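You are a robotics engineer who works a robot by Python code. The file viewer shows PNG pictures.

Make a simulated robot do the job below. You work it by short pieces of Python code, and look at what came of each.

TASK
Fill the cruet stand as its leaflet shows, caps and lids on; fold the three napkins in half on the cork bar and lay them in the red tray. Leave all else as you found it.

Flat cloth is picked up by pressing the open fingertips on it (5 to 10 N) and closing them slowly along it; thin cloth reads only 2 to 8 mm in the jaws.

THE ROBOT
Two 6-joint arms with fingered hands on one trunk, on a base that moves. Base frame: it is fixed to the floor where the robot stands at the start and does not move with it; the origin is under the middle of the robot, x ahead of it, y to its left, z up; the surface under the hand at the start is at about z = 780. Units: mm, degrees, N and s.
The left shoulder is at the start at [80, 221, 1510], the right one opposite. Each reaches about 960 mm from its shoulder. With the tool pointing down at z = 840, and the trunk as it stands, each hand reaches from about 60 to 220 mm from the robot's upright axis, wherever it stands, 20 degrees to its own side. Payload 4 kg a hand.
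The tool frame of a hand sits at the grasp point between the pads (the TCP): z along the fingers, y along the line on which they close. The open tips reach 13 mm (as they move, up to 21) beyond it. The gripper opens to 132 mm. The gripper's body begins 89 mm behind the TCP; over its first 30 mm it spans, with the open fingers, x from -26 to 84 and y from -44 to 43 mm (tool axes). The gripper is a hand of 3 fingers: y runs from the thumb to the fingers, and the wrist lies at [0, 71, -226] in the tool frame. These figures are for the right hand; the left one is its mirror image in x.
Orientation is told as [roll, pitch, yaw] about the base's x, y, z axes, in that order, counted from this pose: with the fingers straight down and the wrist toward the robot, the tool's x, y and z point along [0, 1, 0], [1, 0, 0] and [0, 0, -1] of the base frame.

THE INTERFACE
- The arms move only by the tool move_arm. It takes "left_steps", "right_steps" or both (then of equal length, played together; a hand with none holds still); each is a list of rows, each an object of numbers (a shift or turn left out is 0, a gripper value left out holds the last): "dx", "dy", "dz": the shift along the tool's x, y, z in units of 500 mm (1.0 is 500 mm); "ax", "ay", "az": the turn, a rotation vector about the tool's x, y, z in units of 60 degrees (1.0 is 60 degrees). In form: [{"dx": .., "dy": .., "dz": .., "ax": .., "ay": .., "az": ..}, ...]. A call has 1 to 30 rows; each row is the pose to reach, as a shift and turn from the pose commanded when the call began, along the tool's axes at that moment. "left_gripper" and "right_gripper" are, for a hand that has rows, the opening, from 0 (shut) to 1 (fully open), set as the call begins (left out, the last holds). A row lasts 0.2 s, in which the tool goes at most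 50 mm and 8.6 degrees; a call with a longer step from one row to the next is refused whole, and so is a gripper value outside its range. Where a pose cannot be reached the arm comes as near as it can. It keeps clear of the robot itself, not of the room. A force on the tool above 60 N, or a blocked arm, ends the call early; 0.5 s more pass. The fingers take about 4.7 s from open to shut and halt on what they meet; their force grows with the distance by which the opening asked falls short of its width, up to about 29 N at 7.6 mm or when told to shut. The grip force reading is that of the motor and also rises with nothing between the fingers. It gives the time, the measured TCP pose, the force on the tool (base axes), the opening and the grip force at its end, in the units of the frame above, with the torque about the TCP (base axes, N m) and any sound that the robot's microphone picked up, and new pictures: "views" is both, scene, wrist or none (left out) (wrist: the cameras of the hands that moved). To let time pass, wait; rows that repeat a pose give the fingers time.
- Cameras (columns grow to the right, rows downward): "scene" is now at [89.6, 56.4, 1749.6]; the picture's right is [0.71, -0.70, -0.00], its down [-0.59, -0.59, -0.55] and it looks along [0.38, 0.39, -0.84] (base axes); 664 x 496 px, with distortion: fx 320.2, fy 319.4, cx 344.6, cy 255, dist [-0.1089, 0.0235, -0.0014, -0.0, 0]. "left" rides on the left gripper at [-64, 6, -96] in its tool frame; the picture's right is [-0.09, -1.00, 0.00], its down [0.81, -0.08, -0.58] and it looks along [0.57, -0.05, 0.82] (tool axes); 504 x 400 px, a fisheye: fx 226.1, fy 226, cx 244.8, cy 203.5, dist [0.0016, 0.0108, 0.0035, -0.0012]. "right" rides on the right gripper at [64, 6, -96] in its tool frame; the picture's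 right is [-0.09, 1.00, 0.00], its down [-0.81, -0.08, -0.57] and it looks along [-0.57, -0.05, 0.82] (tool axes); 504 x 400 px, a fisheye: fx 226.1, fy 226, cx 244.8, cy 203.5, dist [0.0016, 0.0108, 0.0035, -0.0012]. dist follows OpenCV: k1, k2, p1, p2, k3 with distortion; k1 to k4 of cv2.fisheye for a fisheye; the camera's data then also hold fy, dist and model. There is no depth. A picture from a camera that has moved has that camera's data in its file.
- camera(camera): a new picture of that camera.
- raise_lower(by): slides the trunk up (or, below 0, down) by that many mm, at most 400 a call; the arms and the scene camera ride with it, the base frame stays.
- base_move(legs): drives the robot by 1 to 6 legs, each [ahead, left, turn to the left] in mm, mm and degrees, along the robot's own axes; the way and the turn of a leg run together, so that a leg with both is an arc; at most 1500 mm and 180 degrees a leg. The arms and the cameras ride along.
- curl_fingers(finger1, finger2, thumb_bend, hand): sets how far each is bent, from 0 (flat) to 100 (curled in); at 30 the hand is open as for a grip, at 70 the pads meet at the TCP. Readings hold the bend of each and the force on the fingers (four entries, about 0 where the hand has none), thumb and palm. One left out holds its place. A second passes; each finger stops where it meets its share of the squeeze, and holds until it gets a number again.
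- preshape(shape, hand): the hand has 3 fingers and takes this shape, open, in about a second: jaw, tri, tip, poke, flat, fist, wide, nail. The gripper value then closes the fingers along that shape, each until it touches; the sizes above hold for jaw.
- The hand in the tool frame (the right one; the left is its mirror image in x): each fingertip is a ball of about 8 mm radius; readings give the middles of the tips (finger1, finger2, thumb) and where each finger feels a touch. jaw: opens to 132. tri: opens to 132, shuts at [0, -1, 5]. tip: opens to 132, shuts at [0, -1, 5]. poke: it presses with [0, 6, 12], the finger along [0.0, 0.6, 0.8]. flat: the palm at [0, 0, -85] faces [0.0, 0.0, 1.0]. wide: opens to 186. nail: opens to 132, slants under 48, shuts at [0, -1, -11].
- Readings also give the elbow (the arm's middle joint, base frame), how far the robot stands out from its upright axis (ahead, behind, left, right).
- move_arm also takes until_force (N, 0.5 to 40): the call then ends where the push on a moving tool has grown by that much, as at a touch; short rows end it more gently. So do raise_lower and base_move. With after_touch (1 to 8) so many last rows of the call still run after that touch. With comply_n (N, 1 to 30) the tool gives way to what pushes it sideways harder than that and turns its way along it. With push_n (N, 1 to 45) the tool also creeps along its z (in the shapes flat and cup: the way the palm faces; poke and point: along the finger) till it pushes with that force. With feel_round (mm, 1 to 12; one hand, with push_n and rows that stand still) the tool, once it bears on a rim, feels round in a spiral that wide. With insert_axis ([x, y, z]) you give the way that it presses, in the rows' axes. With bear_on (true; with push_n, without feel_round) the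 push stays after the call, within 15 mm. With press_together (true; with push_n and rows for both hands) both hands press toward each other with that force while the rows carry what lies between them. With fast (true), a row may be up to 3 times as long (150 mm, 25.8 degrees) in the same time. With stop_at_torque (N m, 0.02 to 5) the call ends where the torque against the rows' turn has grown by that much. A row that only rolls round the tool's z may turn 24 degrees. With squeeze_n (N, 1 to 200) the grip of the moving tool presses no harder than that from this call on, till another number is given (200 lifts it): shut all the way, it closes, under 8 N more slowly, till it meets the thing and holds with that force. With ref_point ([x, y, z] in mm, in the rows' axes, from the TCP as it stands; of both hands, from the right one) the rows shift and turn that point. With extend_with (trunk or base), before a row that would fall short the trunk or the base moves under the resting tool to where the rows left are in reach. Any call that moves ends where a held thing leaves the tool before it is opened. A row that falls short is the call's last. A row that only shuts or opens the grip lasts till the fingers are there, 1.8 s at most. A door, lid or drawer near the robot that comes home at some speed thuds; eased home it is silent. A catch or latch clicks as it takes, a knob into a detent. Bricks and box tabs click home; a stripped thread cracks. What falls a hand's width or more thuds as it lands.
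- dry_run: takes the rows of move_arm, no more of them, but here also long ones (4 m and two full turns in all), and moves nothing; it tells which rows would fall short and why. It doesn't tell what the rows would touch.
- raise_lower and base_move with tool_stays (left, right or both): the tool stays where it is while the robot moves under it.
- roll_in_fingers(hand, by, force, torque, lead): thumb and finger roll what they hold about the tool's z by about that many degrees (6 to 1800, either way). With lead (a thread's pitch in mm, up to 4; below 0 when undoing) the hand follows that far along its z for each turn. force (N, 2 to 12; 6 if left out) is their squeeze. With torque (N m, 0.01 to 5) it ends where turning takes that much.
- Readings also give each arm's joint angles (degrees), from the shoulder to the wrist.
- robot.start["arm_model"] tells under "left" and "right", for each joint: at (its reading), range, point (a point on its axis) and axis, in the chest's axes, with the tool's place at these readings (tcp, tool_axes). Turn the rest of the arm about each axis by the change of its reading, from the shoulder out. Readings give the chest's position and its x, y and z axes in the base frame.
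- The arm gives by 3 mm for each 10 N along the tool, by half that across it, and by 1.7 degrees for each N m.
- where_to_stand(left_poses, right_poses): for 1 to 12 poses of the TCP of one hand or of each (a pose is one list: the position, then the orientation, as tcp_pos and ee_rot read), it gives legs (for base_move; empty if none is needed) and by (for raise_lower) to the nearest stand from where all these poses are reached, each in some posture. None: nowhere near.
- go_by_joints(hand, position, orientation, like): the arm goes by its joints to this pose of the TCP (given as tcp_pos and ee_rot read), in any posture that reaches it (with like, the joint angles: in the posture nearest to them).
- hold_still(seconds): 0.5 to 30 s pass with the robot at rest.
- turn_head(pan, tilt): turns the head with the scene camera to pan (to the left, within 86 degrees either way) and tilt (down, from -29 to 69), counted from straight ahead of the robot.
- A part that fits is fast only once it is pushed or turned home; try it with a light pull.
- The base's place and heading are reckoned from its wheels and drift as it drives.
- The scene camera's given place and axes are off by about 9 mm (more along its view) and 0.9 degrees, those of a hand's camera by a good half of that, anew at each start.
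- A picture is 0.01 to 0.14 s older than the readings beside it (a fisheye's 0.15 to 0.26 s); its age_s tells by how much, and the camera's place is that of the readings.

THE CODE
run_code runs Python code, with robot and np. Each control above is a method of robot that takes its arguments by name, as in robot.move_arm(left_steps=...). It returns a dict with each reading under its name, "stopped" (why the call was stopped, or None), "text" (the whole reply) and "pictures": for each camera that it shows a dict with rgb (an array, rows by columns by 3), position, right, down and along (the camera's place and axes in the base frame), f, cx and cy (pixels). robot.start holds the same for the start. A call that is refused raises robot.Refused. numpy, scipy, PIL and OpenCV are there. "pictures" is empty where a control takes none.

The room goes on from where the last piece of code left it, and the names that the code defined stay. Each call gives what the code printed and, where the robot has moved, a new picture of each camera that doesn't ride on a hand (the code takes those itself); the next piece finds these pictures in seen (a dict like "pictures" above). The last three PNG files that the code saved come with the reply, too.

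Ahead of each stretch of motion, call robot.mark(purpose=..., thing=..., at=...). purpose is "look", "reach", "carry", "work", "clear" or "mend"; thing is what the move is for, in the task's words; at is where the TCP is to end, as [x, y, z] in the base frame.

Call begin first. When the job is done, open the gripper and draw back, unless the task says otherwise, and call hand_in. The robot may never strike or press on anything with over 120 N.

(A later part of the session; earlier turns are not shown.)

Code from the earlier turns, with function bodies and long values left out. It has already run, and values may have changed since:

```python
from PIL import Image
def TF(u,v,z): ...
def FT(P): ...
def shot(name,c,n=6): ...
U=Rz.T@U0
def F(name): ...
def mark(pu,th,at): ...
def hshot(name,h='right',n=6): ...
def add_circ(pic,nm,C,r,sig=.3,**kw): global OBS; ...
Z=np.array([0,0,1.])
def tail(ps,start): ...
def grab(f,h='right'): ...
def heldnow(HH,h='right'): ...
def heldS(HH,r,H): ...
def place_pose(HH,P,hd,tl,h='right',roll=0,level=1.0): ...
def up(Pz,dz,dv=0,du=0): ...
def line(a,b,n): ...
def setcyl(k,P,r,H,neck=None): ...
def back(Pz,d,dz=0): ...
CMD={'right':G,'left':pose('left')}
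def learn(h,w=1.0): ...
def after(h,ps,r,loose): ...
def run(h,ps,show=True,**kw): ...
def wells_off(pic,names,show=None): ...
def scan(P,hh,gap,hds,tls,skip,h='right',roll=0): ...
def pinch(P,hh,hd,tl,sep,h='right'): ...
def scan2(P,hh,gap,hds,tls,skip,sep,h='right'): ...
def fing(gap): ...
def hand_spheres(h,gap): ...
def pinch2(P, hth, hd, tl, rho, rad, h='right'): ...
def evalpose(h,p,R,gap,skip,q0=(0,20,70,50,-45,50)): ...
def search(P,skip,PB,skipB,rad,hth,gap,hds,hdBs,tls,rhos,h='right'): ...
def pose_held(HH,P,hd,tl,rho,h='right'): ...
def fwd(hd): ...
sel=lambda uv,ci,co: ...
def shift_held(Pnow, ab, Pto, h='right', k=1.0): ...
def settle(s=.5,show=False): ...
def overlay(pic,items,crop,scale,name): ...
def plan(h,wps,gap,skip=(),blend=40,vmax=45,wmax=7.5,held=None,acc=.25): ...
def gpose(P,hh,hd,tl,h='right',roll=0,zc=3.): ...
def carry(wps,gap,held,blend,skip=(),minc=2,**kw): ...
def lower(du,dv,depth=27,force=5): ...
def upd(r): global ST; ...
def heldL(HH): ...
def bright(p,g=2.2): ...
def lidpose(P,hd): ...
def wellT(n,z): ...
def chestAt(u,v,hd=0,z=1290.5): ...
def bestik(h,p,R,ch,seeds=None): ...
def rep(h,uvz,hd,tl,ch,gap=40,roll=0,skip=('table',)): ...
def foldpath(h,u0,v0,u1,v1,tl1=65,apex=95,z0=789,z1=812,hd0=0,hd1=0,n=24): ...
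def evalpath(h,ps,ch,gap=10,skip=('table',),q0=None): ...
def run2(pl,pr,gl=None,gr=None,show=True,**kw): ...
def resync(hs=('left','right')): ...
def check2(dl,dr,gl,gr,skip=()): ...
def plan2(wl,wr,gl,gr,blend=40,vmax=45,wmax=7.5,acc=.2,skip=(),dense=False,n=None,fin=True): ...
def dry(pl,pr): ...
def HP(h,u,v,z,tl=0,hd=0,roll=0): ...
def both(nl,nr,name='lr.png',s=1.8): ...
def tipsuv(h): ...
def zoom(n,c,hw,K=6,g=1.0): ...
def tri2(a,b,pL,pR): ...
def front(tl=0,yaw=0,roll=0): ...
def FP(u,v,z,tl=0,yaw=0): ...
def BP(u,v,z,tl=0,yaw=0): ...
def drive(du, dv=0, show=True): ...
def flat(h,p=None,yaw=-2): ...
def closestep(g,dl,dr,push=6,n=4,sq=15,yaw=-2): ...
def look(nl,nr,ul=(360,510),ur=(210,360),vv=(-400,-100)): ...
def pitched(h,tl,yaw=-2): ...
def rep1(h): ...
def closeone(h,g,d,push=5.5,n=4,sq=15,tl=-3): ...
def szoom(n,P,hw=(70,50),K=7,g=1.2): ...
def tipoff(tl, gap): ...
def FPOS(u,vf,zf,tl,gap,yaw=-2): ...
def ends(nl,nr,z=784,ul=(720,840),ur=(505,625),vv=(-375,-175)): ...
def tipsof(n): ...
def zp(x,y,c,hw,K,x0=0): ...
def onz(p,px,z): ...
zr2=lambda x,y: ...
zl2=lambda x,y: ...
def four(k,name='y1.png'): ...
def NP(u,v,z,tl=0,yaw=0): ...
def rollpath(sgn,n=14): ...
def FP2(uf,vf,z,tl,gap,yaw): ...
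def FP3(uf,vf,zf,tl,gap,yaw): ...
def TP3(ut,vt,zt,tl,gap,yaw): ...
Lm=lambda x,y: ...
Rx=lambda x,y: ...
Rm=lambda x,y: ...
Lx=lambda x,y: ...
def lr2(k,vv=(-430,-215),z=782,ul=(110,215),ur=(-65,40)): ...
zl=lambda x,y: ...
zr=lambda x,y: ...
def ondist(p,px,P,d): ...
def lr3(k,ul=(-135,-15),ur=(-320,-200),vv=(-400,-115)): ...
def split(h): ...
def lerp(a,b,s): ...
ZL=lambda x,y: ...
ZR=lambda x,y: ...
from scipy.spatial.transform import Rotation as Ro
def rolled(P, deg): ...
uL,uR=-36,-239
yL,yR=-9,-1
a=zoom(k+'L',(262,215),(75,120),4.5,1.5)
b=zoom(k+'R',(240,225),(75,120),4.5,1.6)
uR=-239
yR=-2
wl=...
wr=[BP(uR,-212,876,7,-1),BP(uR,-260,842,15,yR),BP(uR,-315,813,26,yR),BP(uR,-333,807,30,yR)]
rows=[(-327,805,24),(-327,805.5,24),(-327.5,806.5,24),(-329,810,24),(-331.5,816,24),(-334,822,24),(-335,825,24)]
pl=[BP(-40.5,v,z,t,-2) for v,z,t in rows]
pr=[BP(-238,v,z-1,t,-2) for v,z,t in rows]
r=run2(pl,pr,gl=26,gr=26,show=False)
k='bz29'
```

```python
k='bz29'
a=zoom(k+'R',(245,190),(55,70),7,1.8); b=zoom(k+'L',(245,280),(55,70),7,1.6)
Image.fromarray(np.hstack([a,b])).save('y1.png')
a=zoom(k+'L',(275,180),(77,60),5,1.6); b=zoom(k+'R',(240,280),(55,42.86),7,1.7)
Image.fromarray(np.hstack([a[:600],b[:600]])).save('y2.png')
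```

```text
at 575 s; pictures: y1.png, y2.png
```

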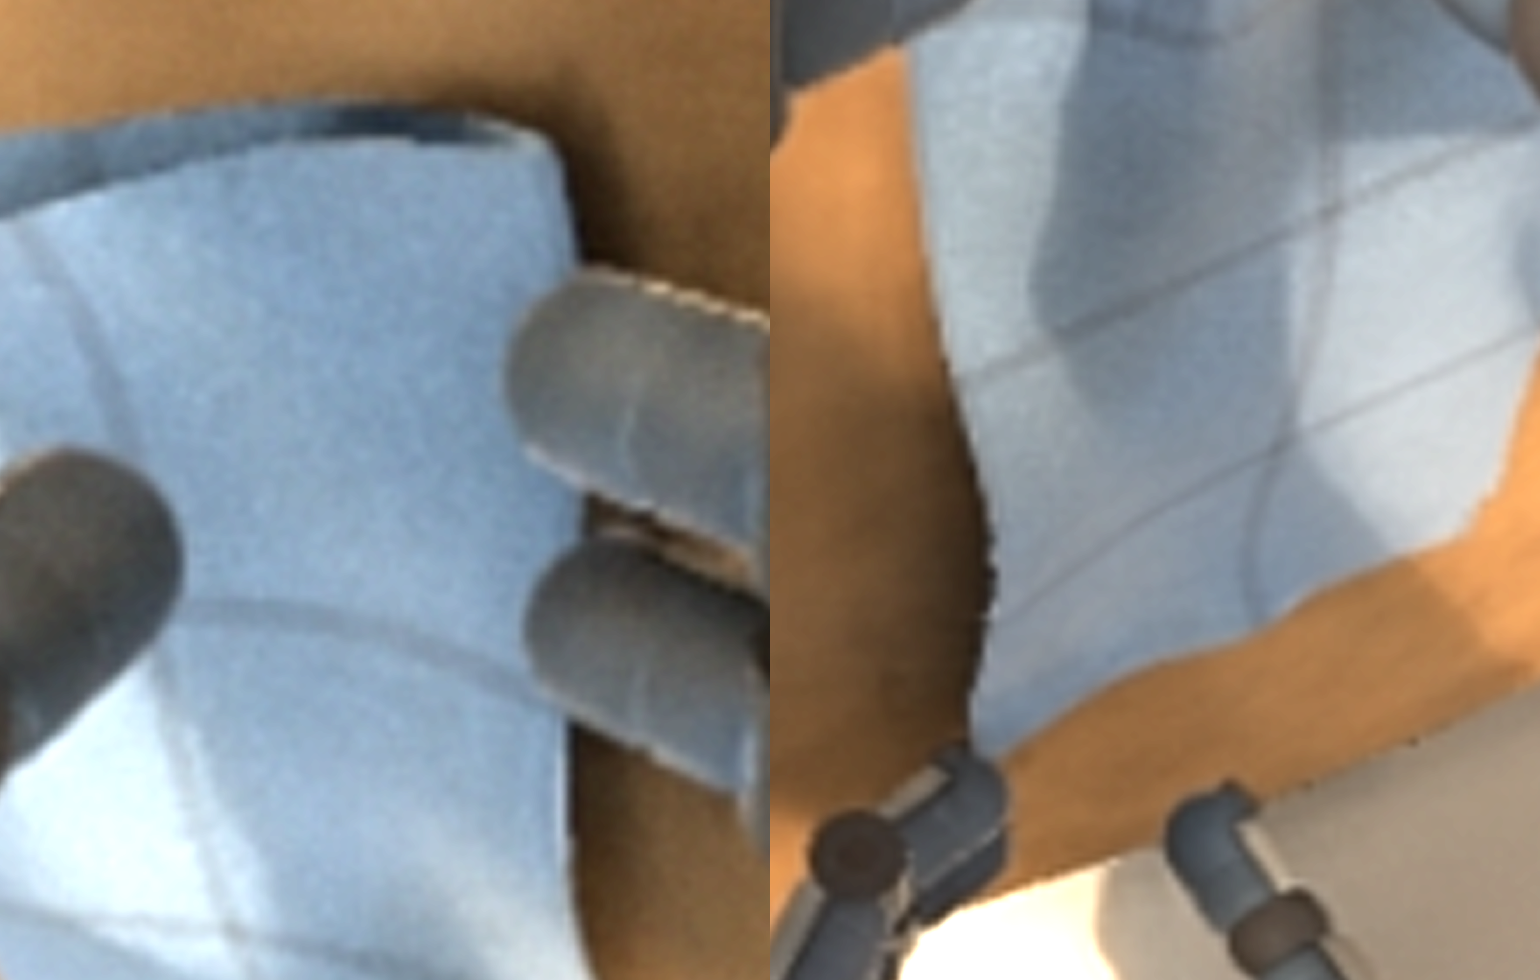

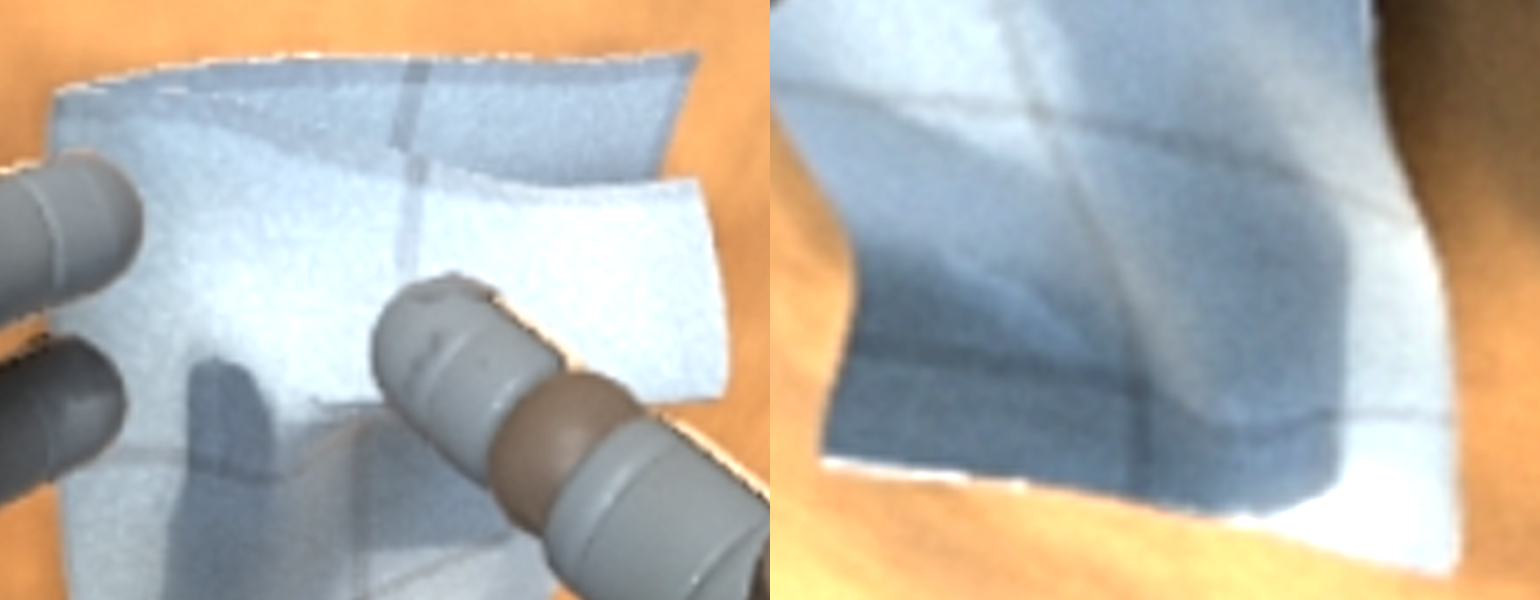

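```python
pL,pR=F(k+'L'),F(k+'R')
R1_=lambda x,y: zp(x,y,(245,190),(55,70),7); L1_=lambda x,y: zp(x,y,(245,280),(55,70),7,770)
L2_=lambda x,y: zp(x,y,(275,180),(77,60),5); R2_=lambda x,y: zp(x,y,(240,280),(55,42.86),7,770)
print('fold at col9',tri2(L1_(992,635),R1_(566,712),pL,pR))
print('fold right end',tri2(L1_(975,775),R1_(552,140),pL,pR))
print('fold mid',tri2(L1_(958,388),R2_(1422,225),pL,pR))
print('fold col3',tri2(L2_(62,453),R2_(1458,415),pL,pR))
print('fold left end',tri2(L2_(54,92),R2_(1452,575),pL,pR))
print('flute tip',tri2(L2_(724,398),R2_(822,458),pL,pR))
print('cross col9,row60',tri2(L1_(1285,445),R1_(150,612),pL,pR))
print('cross mid,row60',tri2(L1_(1328,212),R2_(1045,120),pL,pR))
```

```text
fold at col9 (array([-200.8, -339.6,  794.3]), 1.5)
fold right end (array([-259.7, -342.1,  792. ]), 0.8)
fold mid (array([-141.2, -341.8,  788.7]), 1.6)
fold col3 (array([ -82.1, -343.8,  780.3]), 2.1)
fold left end (array([ -23.4, -343.9,  780.7]), 1.7)
flute tip (array([ -68.3, -242.7,  818.5]), 1.5)
cross col9,row60 (array([-193.3, -281.2,  781.3]), 1.6)
cross mid,row60 (array([-134.7, -282.6,  781.9]), 1.4)
at 575 s; pictures: none, as the robot has not moved
```

```python
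uR=-238.5; yR=-2
RW=[(-356,802,26,22),(-357,794,27,17),(-353,791.3,27,14),(-347,791,25,14),(-341,791,21,14),(-336,791.2,15,14),(-332,791.5,9,14),(-330,791.8,6,14),(-330,791.8,6,14)]
pr=[FP3(uR,v,z,t,g,yR) for v,z,t,g in RW]
L1=TP3(-46,-316,792.6,0,28,5); print(FT(L1[0]))
ss=[.08,.22,.4,.58,.74,.87,.96,1,1]
pl=[lerp(CMD['left'],L1,s) for s in ss]
check2([CMD['left']]+pl,[CMD['right']]+pr,28,14)
mark('reach','blue napkin',pr[-1][0])
r=run2(pl,pr,gl=28,gr=14,show=False,squeeze_n=7); print(r['stopped']); rep1('left'); rep1('right')
k='bz30'; hshot(k+'L','left'); hshot(k+'R','right'); both(k+'L',k+'R'); four(k)
```

```text
[ -47.9 -337.9  796.6]
left 13 rows; ik err 0.0 clear [('table', 5), ('side', 268), ('wall', 280), ('trN', 343)] q end [-52.0, 21.0, 87.0, -33.0, -85.0, -126.0] min|j6| 72.0 margin 30 max dq 1.8
right 13 rows; ik err 0.0 clear [('table', 4), ('side', 47), ('wall', 265), ('shelf', 594)] q end [23.0, -4.0, 117.0, 17.0, -71.0, 158.0] min|j6| 48.0 margin 14 max dq 4.1
 arm gap 71.5
None
   left [ -47.7 -338.   796.3] [ 1.000e-01 -1.000e-01  1.753e+02] F [1.5, -0.7, 0.5] M [0.2, 0.08, 0.05] gap 27.2 grip 0.1 [[-361.0, 791.0], [-359.0, 791.0], [-316.0, 792.0]]
   right [-238.6 -315.8  798.4] [-1.000e-01  6.100e+00  1.685e+02] F [-0.9, -1.0, -0.1] M [0.12, -0.15, 0.06] gap 13.6 grip 0.0 [[-330.0, 791.0], [-331.0, 791.0], [-299.0, 796.0]]
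at 577 s; pictures: scene, lr.png, y1.png
```

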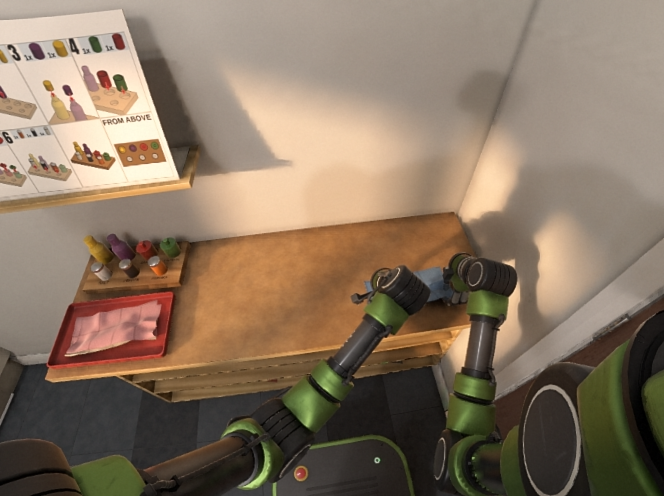

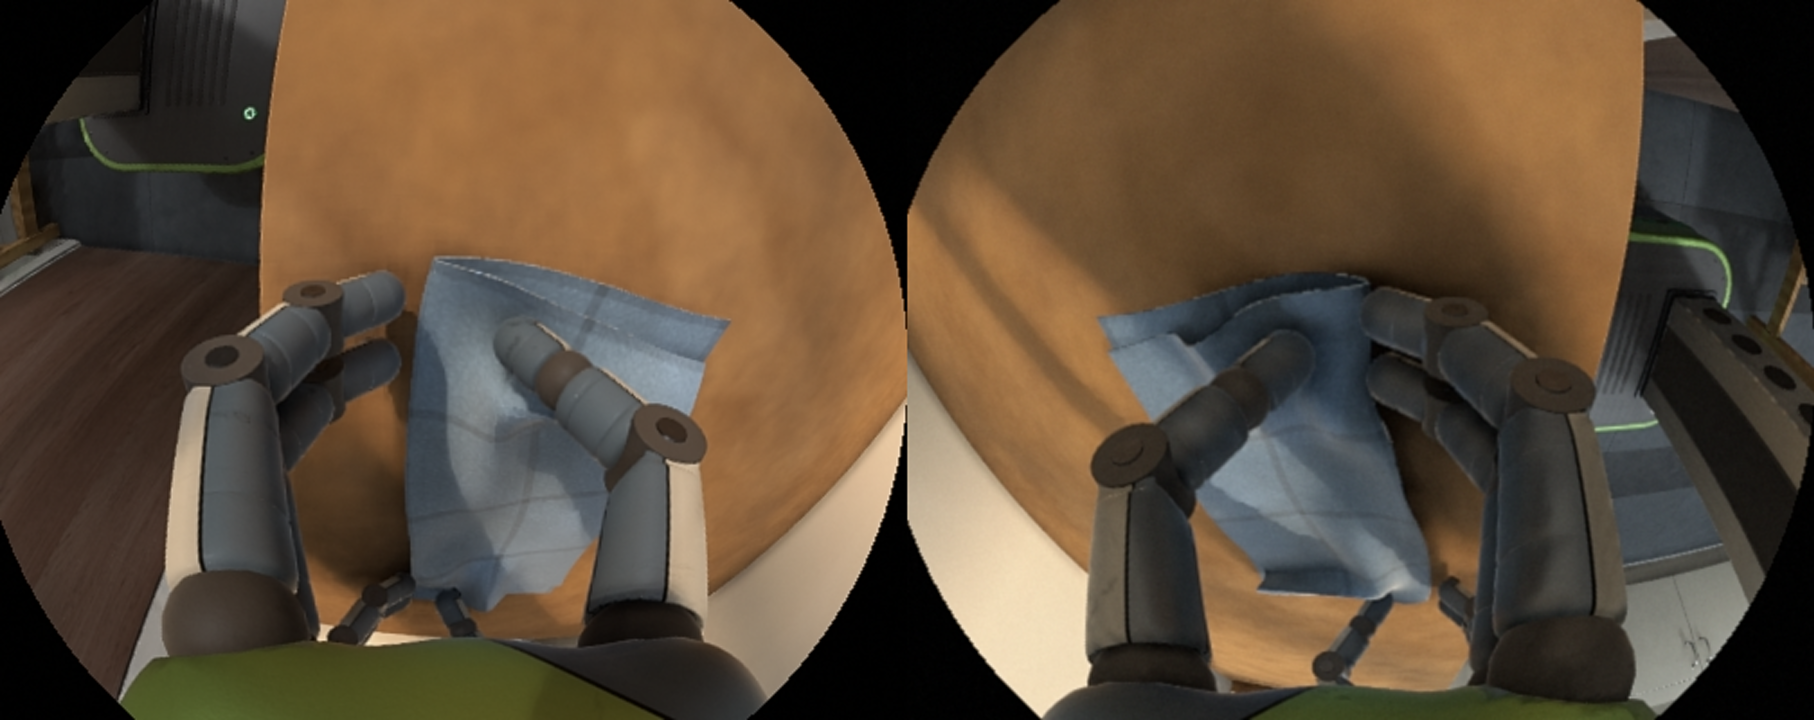

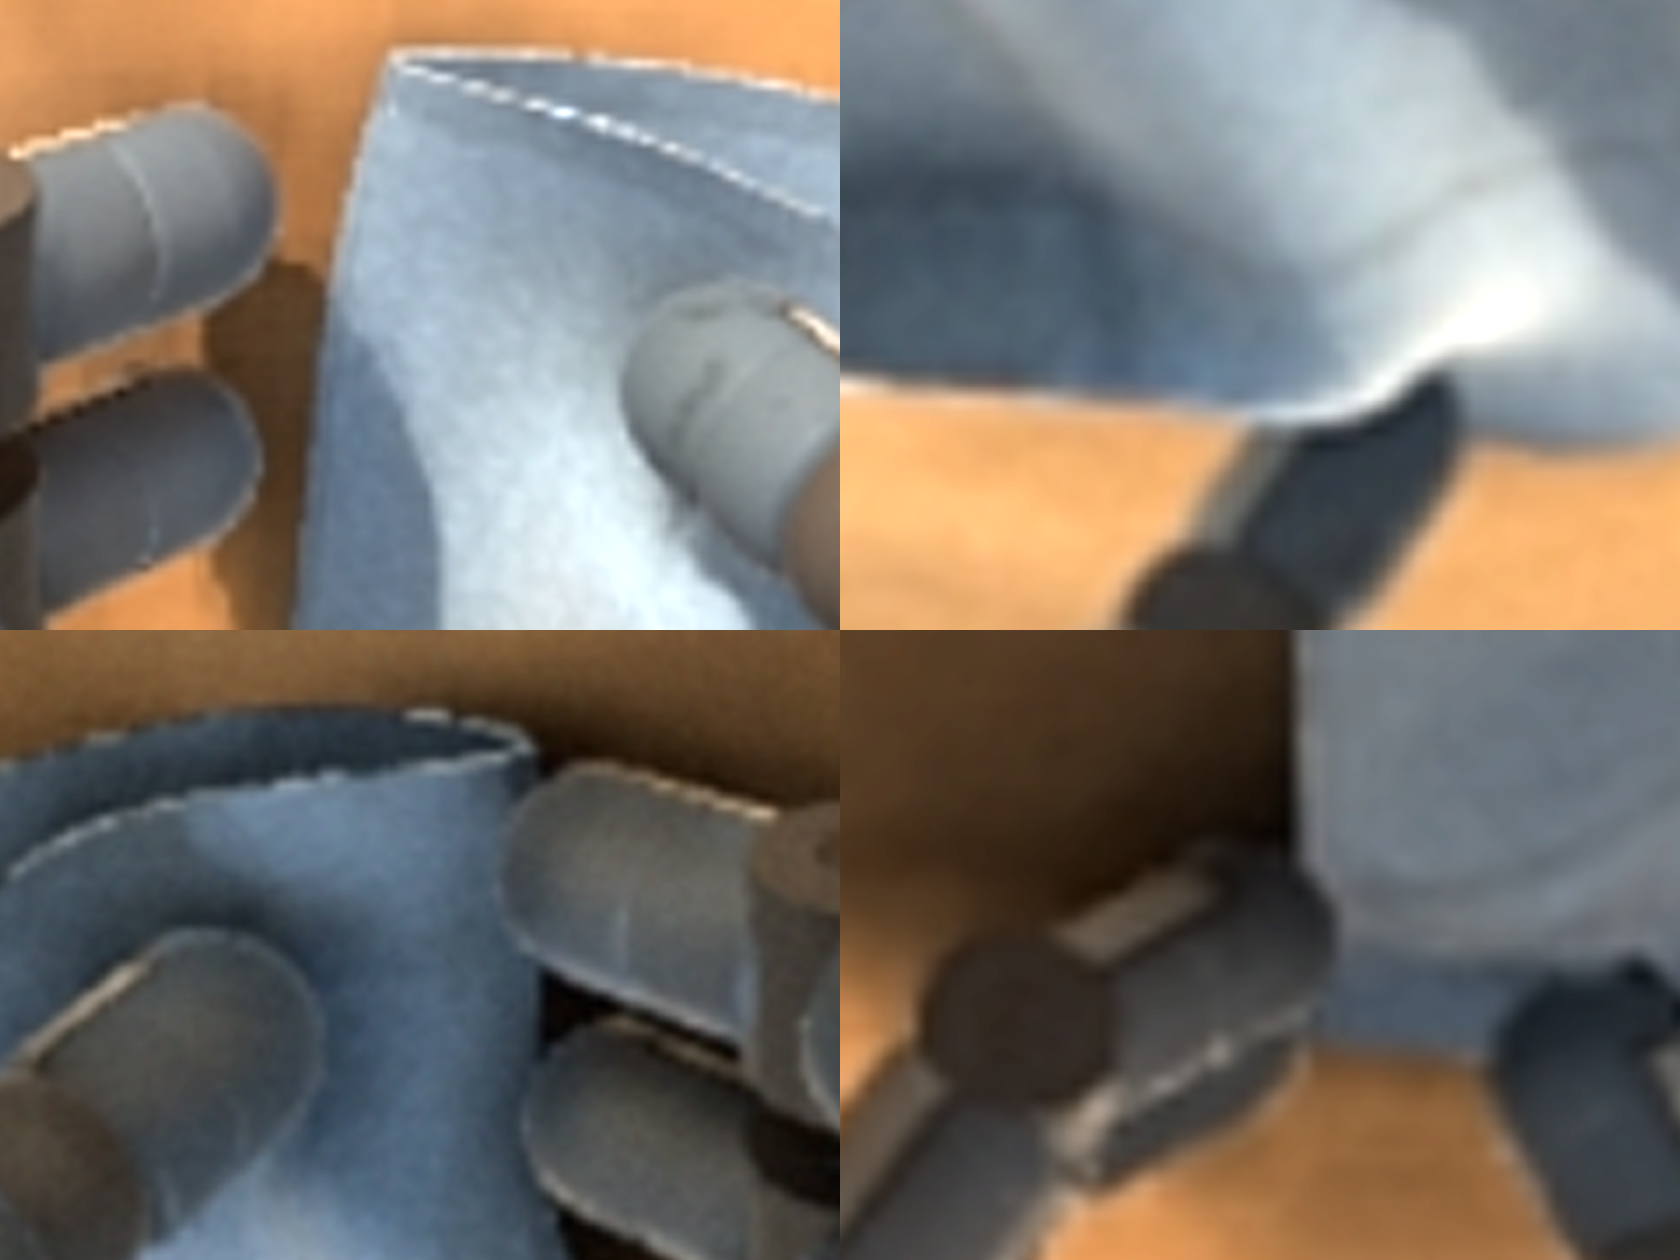

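```python
RW=[(-327,794,6),(-323.5,797,6),(-320,800,6),(-319,800.5,6),(-319,797,6),(-318.5,793,6),(-317,791.3,6),(-316.5,791.3,6)]
pr=[FP3(uR,v,z,t,14,yR) for v,z,t in RW]
r=run('right',pr,show=False); print(r['stopped']); rep1('left'); rep1('right')
k='bz31'; hshot(k+'L','left'); hshot(k+'R','right'); both(k+'L',k+'R'); four(k)
```

```text
None
   left [ -47.7 -338.1  796.2] [ 1.000e-01 -1.000e-01  1.753e+02] F [0.8, -0.9, -0.1] M [0.15, 0.07, 0.02] gap 27.6 grip 0.0 [[-361.0, 791.0], [-359.0, 791.0], [-316.0, 792.0]]
   right [-238.9 -301.8  797.9] [-1.000e-01  6.100e+00  1.685e+02] F [-0.7, -0.5, 0.2] M [0.04, -0.08, 0.03] gap 13.6 grip 0.1 [[-316.0, 790.0], [-315.0, 790.0], [-285.0, 796.0]]
at 579 s; pictures: scene, lr.png, y1.png
```

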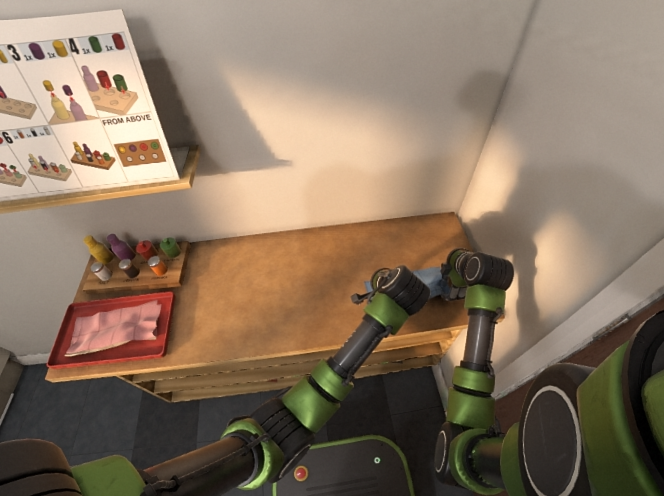

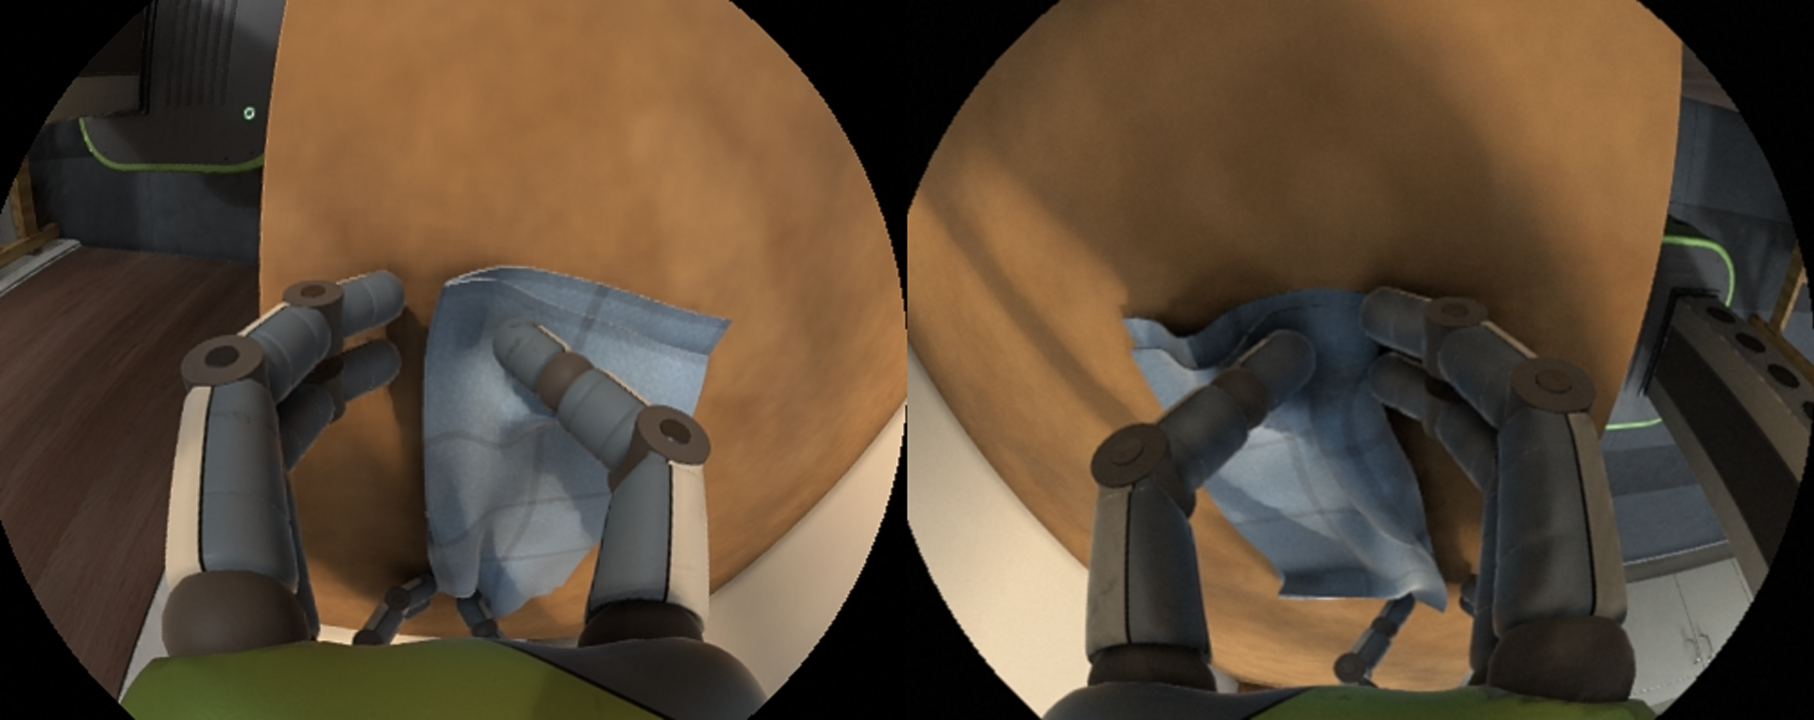

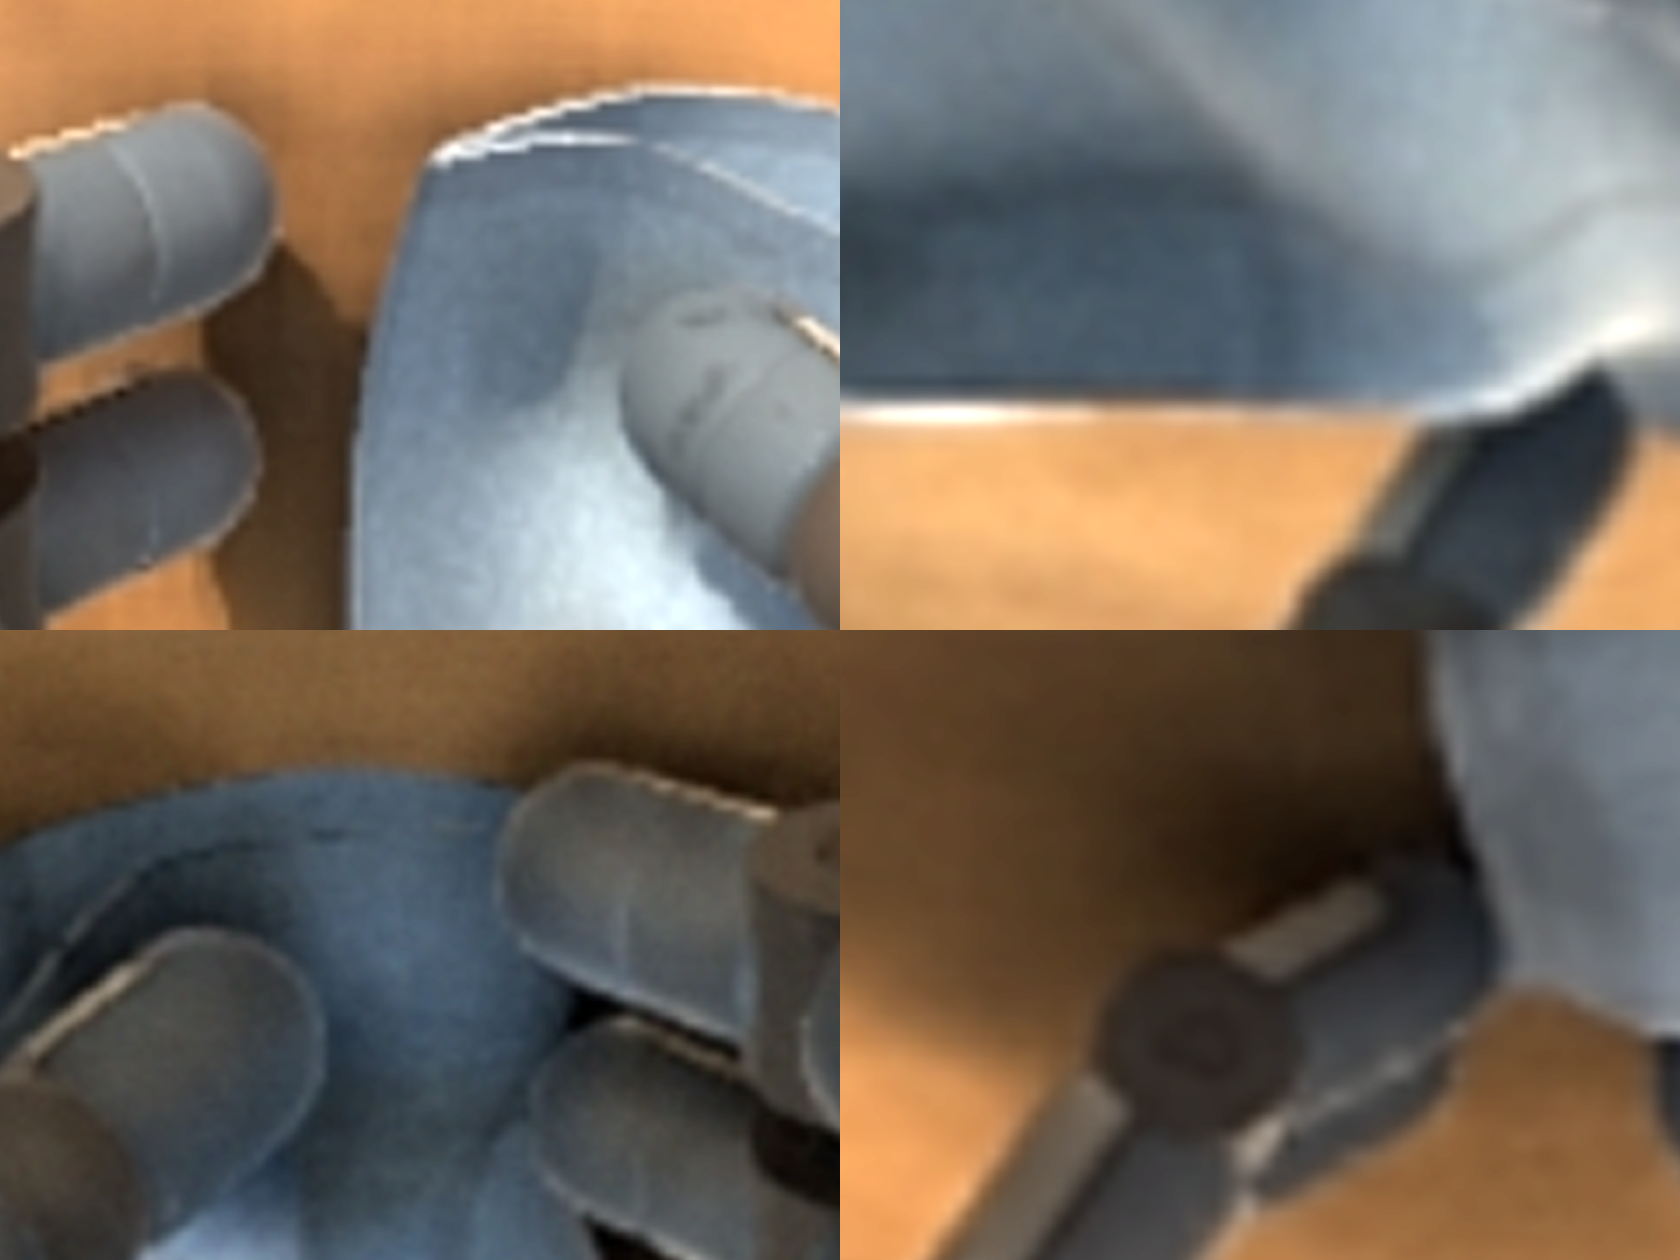

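```python
pL,pR=F(k+'L'),F(k+'R')
a=zoom(k+'L',(250,240),(50,105),4.6,1.6); b=zoom(k+'R',(262,250),(50,105),4.6,1.7)
c=zoom(k+'R',(290,315),(30,52.5),9.2,1.5)
Image.fromarray(np.hstack([a[:965],b[:965],c[:965]])).save('y1.png')
print(ondist(pL,zp(432,157,(245,180),(60,45),7),TF(-23,-324,781),20))
print(tri2(zp(432,157,(245,180),(60,45),7),(1444/1.8-504,609/1.8),pL,pR))
shot(k+'S','scene',6); Image.fromarray(szoom(k+'S',TF(-140,-280,790),(80,60),8,1.3)).save('s.png')
```

```text
[ -34.9 -339.9  778.5]
(array([ -28.9, -343. ,  792.8]), 1.8)
at 579 s; pictures: y1.png, s.png
```

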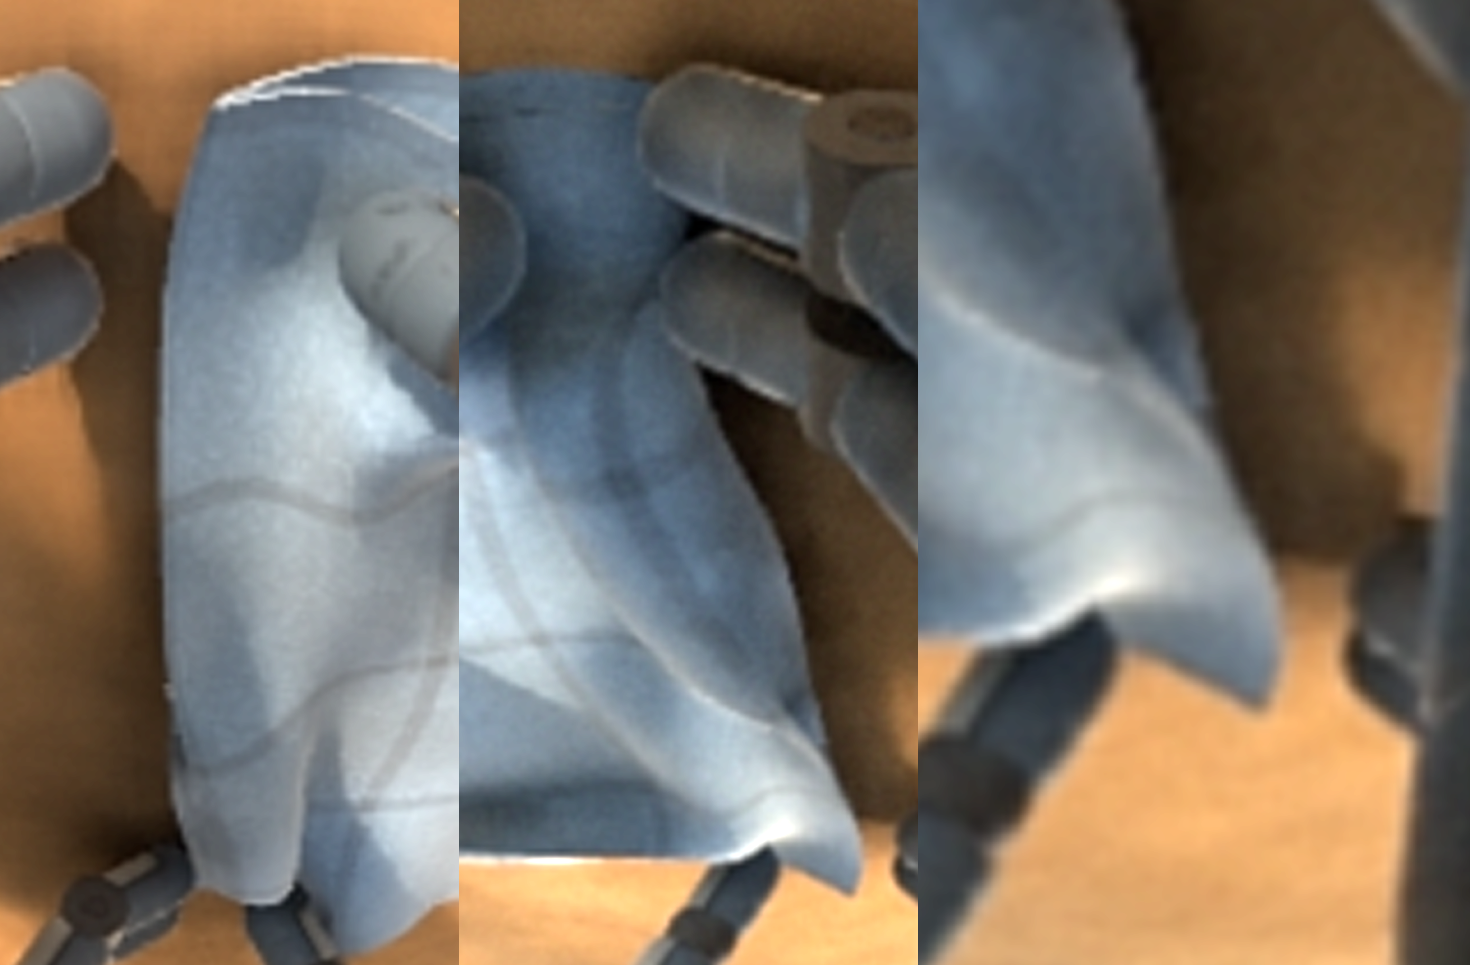

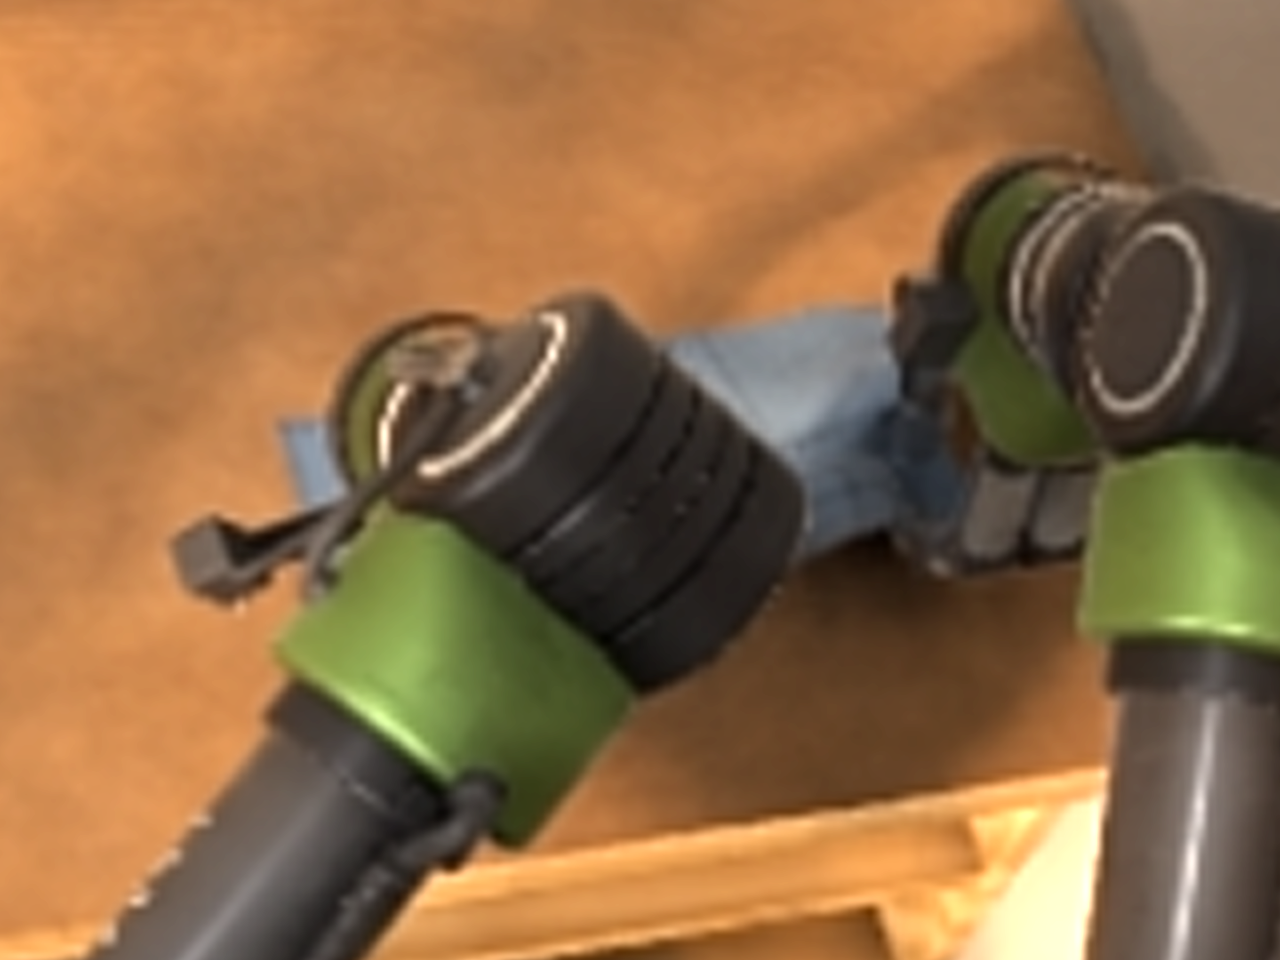

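```python
mark('work','blue napkin',TF(-47.5,-330,795))
a=pitched('left',2,5)
r=run('left',[a]*3,push_n=4,squeeze_n=7,show=False); print(r['stopped']); rep1('left')
if not r['stopped']:
    a=pitched('left',3,5)
    r=run('left',[up(a,0,d,0.09*d) for d in [2.5,5,7,7.5,7.5]],grip=13,push_n=4,squeeze_n=7,show=False); print(r['stopped']); rep1('left')
k='bz32'; hshot(k+'L','left'); hshot(k+'R','right'); both(k+'L',k+'R')
a=zoom(k+'L',(245,180),(60,60),7,1.7); c=zoom(k+'R',(285,320),(30,30),14,1.5)
Image.fromarray(np.hstack([a,c])).save('y1.png')
```

```text
None
   left [ -47.9 -338.   795.2] [1.000e-01 2.100e+00 1.752e+02] F [-1.0, 0.1, 6.0] M [0.27, 0.12, 0.03] gap 27.7 grip 0.1 [[-361.0, 790.0], [-359.0, 789.0], [-316.0, 792.0]]
None
   left [ -47.2 -330.3  793.9] [ -0.2   3.2 175.2] F [1.3, -1.4, 0.5] M [0.25, 0.1, 0.07] gap 10.5 grip 1.6 [[-344.0, 789.0], [-341.0, 789.0], [-321.0, 792.0]]
at 582 s; pictures: scene, lr.png, y1.png
```

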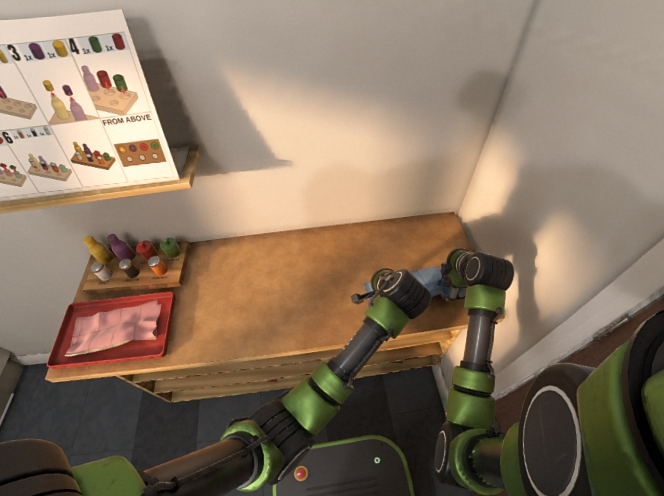

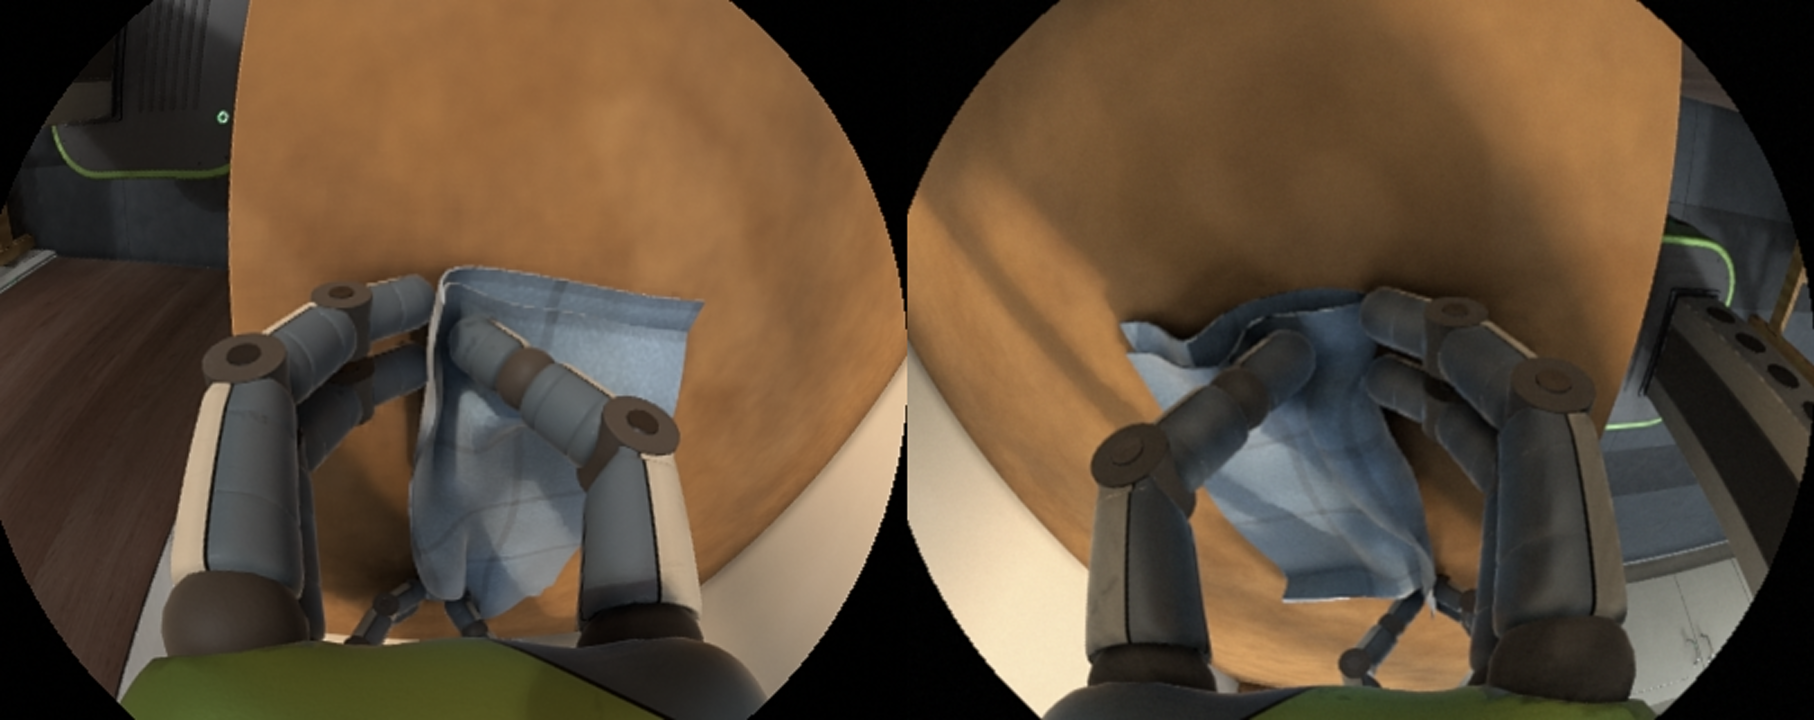

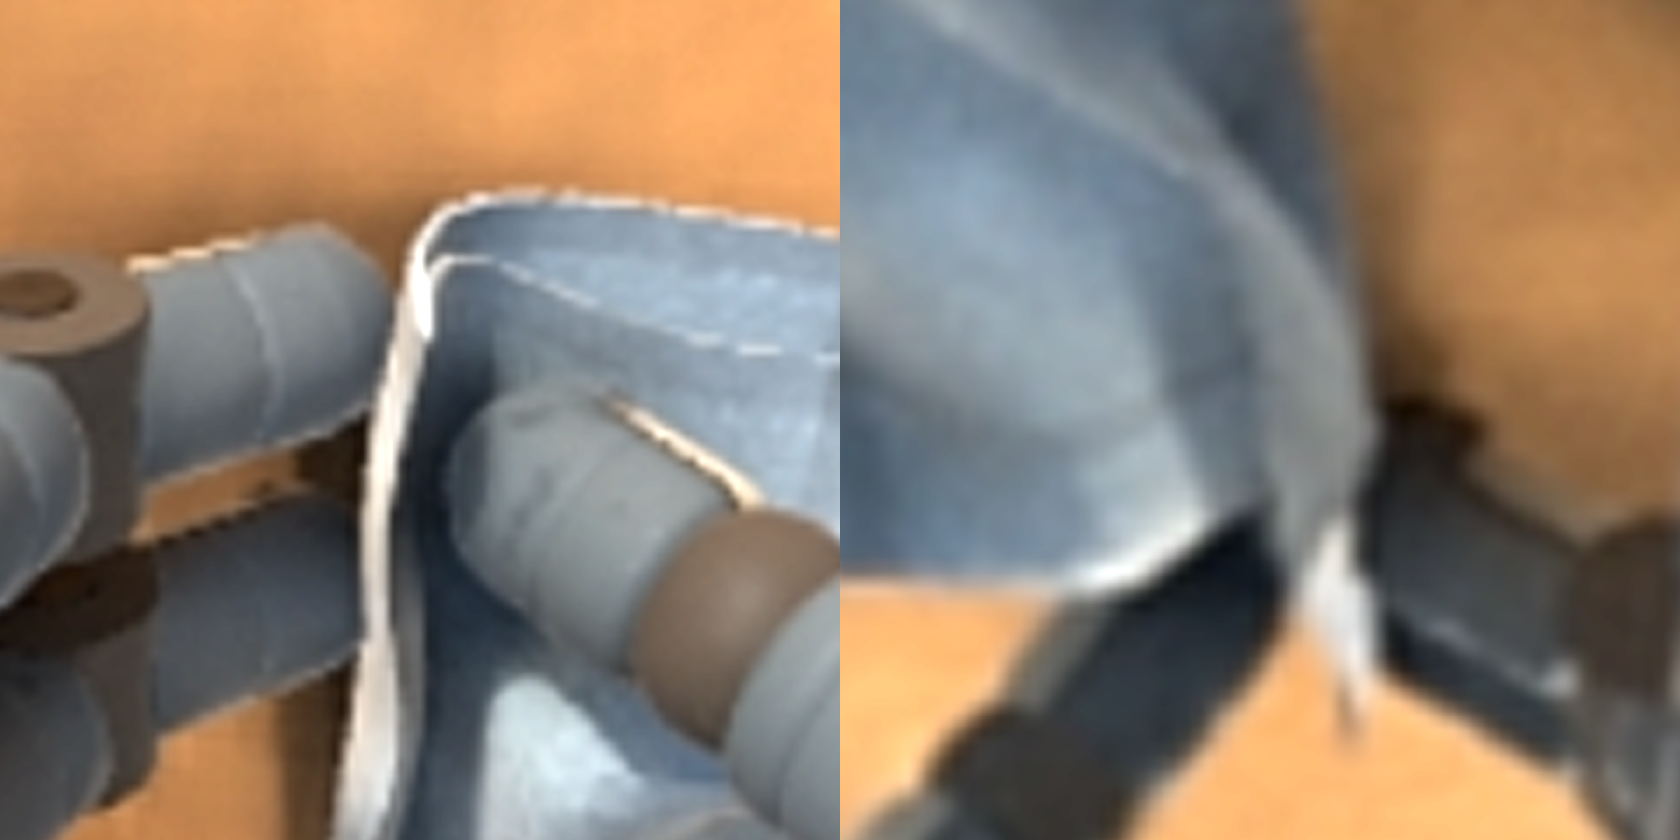

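```python
c=CMD['left']
pl=[up(c,z,d) for d,z in zip([-.5,-1,-1,-1,-1,-1],[.7,1.3,1.6,1.6,1.6,1.6])]
R1=TP3(-238.5,-291,796,4,30,-3)
pr=[up(lerp(CMD['right'],R1,s),z) for s,z in zip([.2,.5,.8,1,1,1],[1,1.5,1.5,1,0,0])]
check2([CMD['left']]+pl,[CMD['right']]+pr,10,30)
r=run2(pl,pr,gl=0,gr=30,squeeze_n=7,show=False); print(r['stopped']); rep1('left'); rep1('right')
k='bz33'; hshot(k+'L','left'); hshot(k+'R','right'); both(k+'L',k+'R'); four(k)
```

```text
left 3 rows; ik err 0.0 clear [('table', 1), ('side', 268), ('wall', 278), ('trN', 346)] q end [-52.0, 20.0, 87.0, -36.0, -83.0, -125.0] min|j6| 83.0 margin 32 max dq 0.2
right 3 rows; ik err 0.0 clear [('table', 3), ('side', 47), ('wall', 248), ('shelf', 587)] q end [22.0, -2.0, 117.0, 15.0, -73.0, 161.0] min|j6| 70.0 margin 11 max dq 1.4
 arm gap 65.8
None
   left [ -46.7 -331.6  794.4] [ -0.2   3.1 175.2] F [0.9, -1.4, -1.3] M [0.23, 0.05, 0.06] gap 6.6 grip 6.7 [[-343.0, 790.0], [-338.0, 791.0], [-325.0, 792.0]]
   right [-237.8 -313.7  798.5] [-1.000e-01  4.300e+00  1.674e+02] F [-0.2, -0.9, 0.4] M [0.12, -0.01, 0.03] gap 30.0 grip 0.1 [[-337.0, 791.0], [-336.0, 792.0], [-289.0, 796.0]]
at 584 s; pictures: scene, lr.png, y1.png
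```

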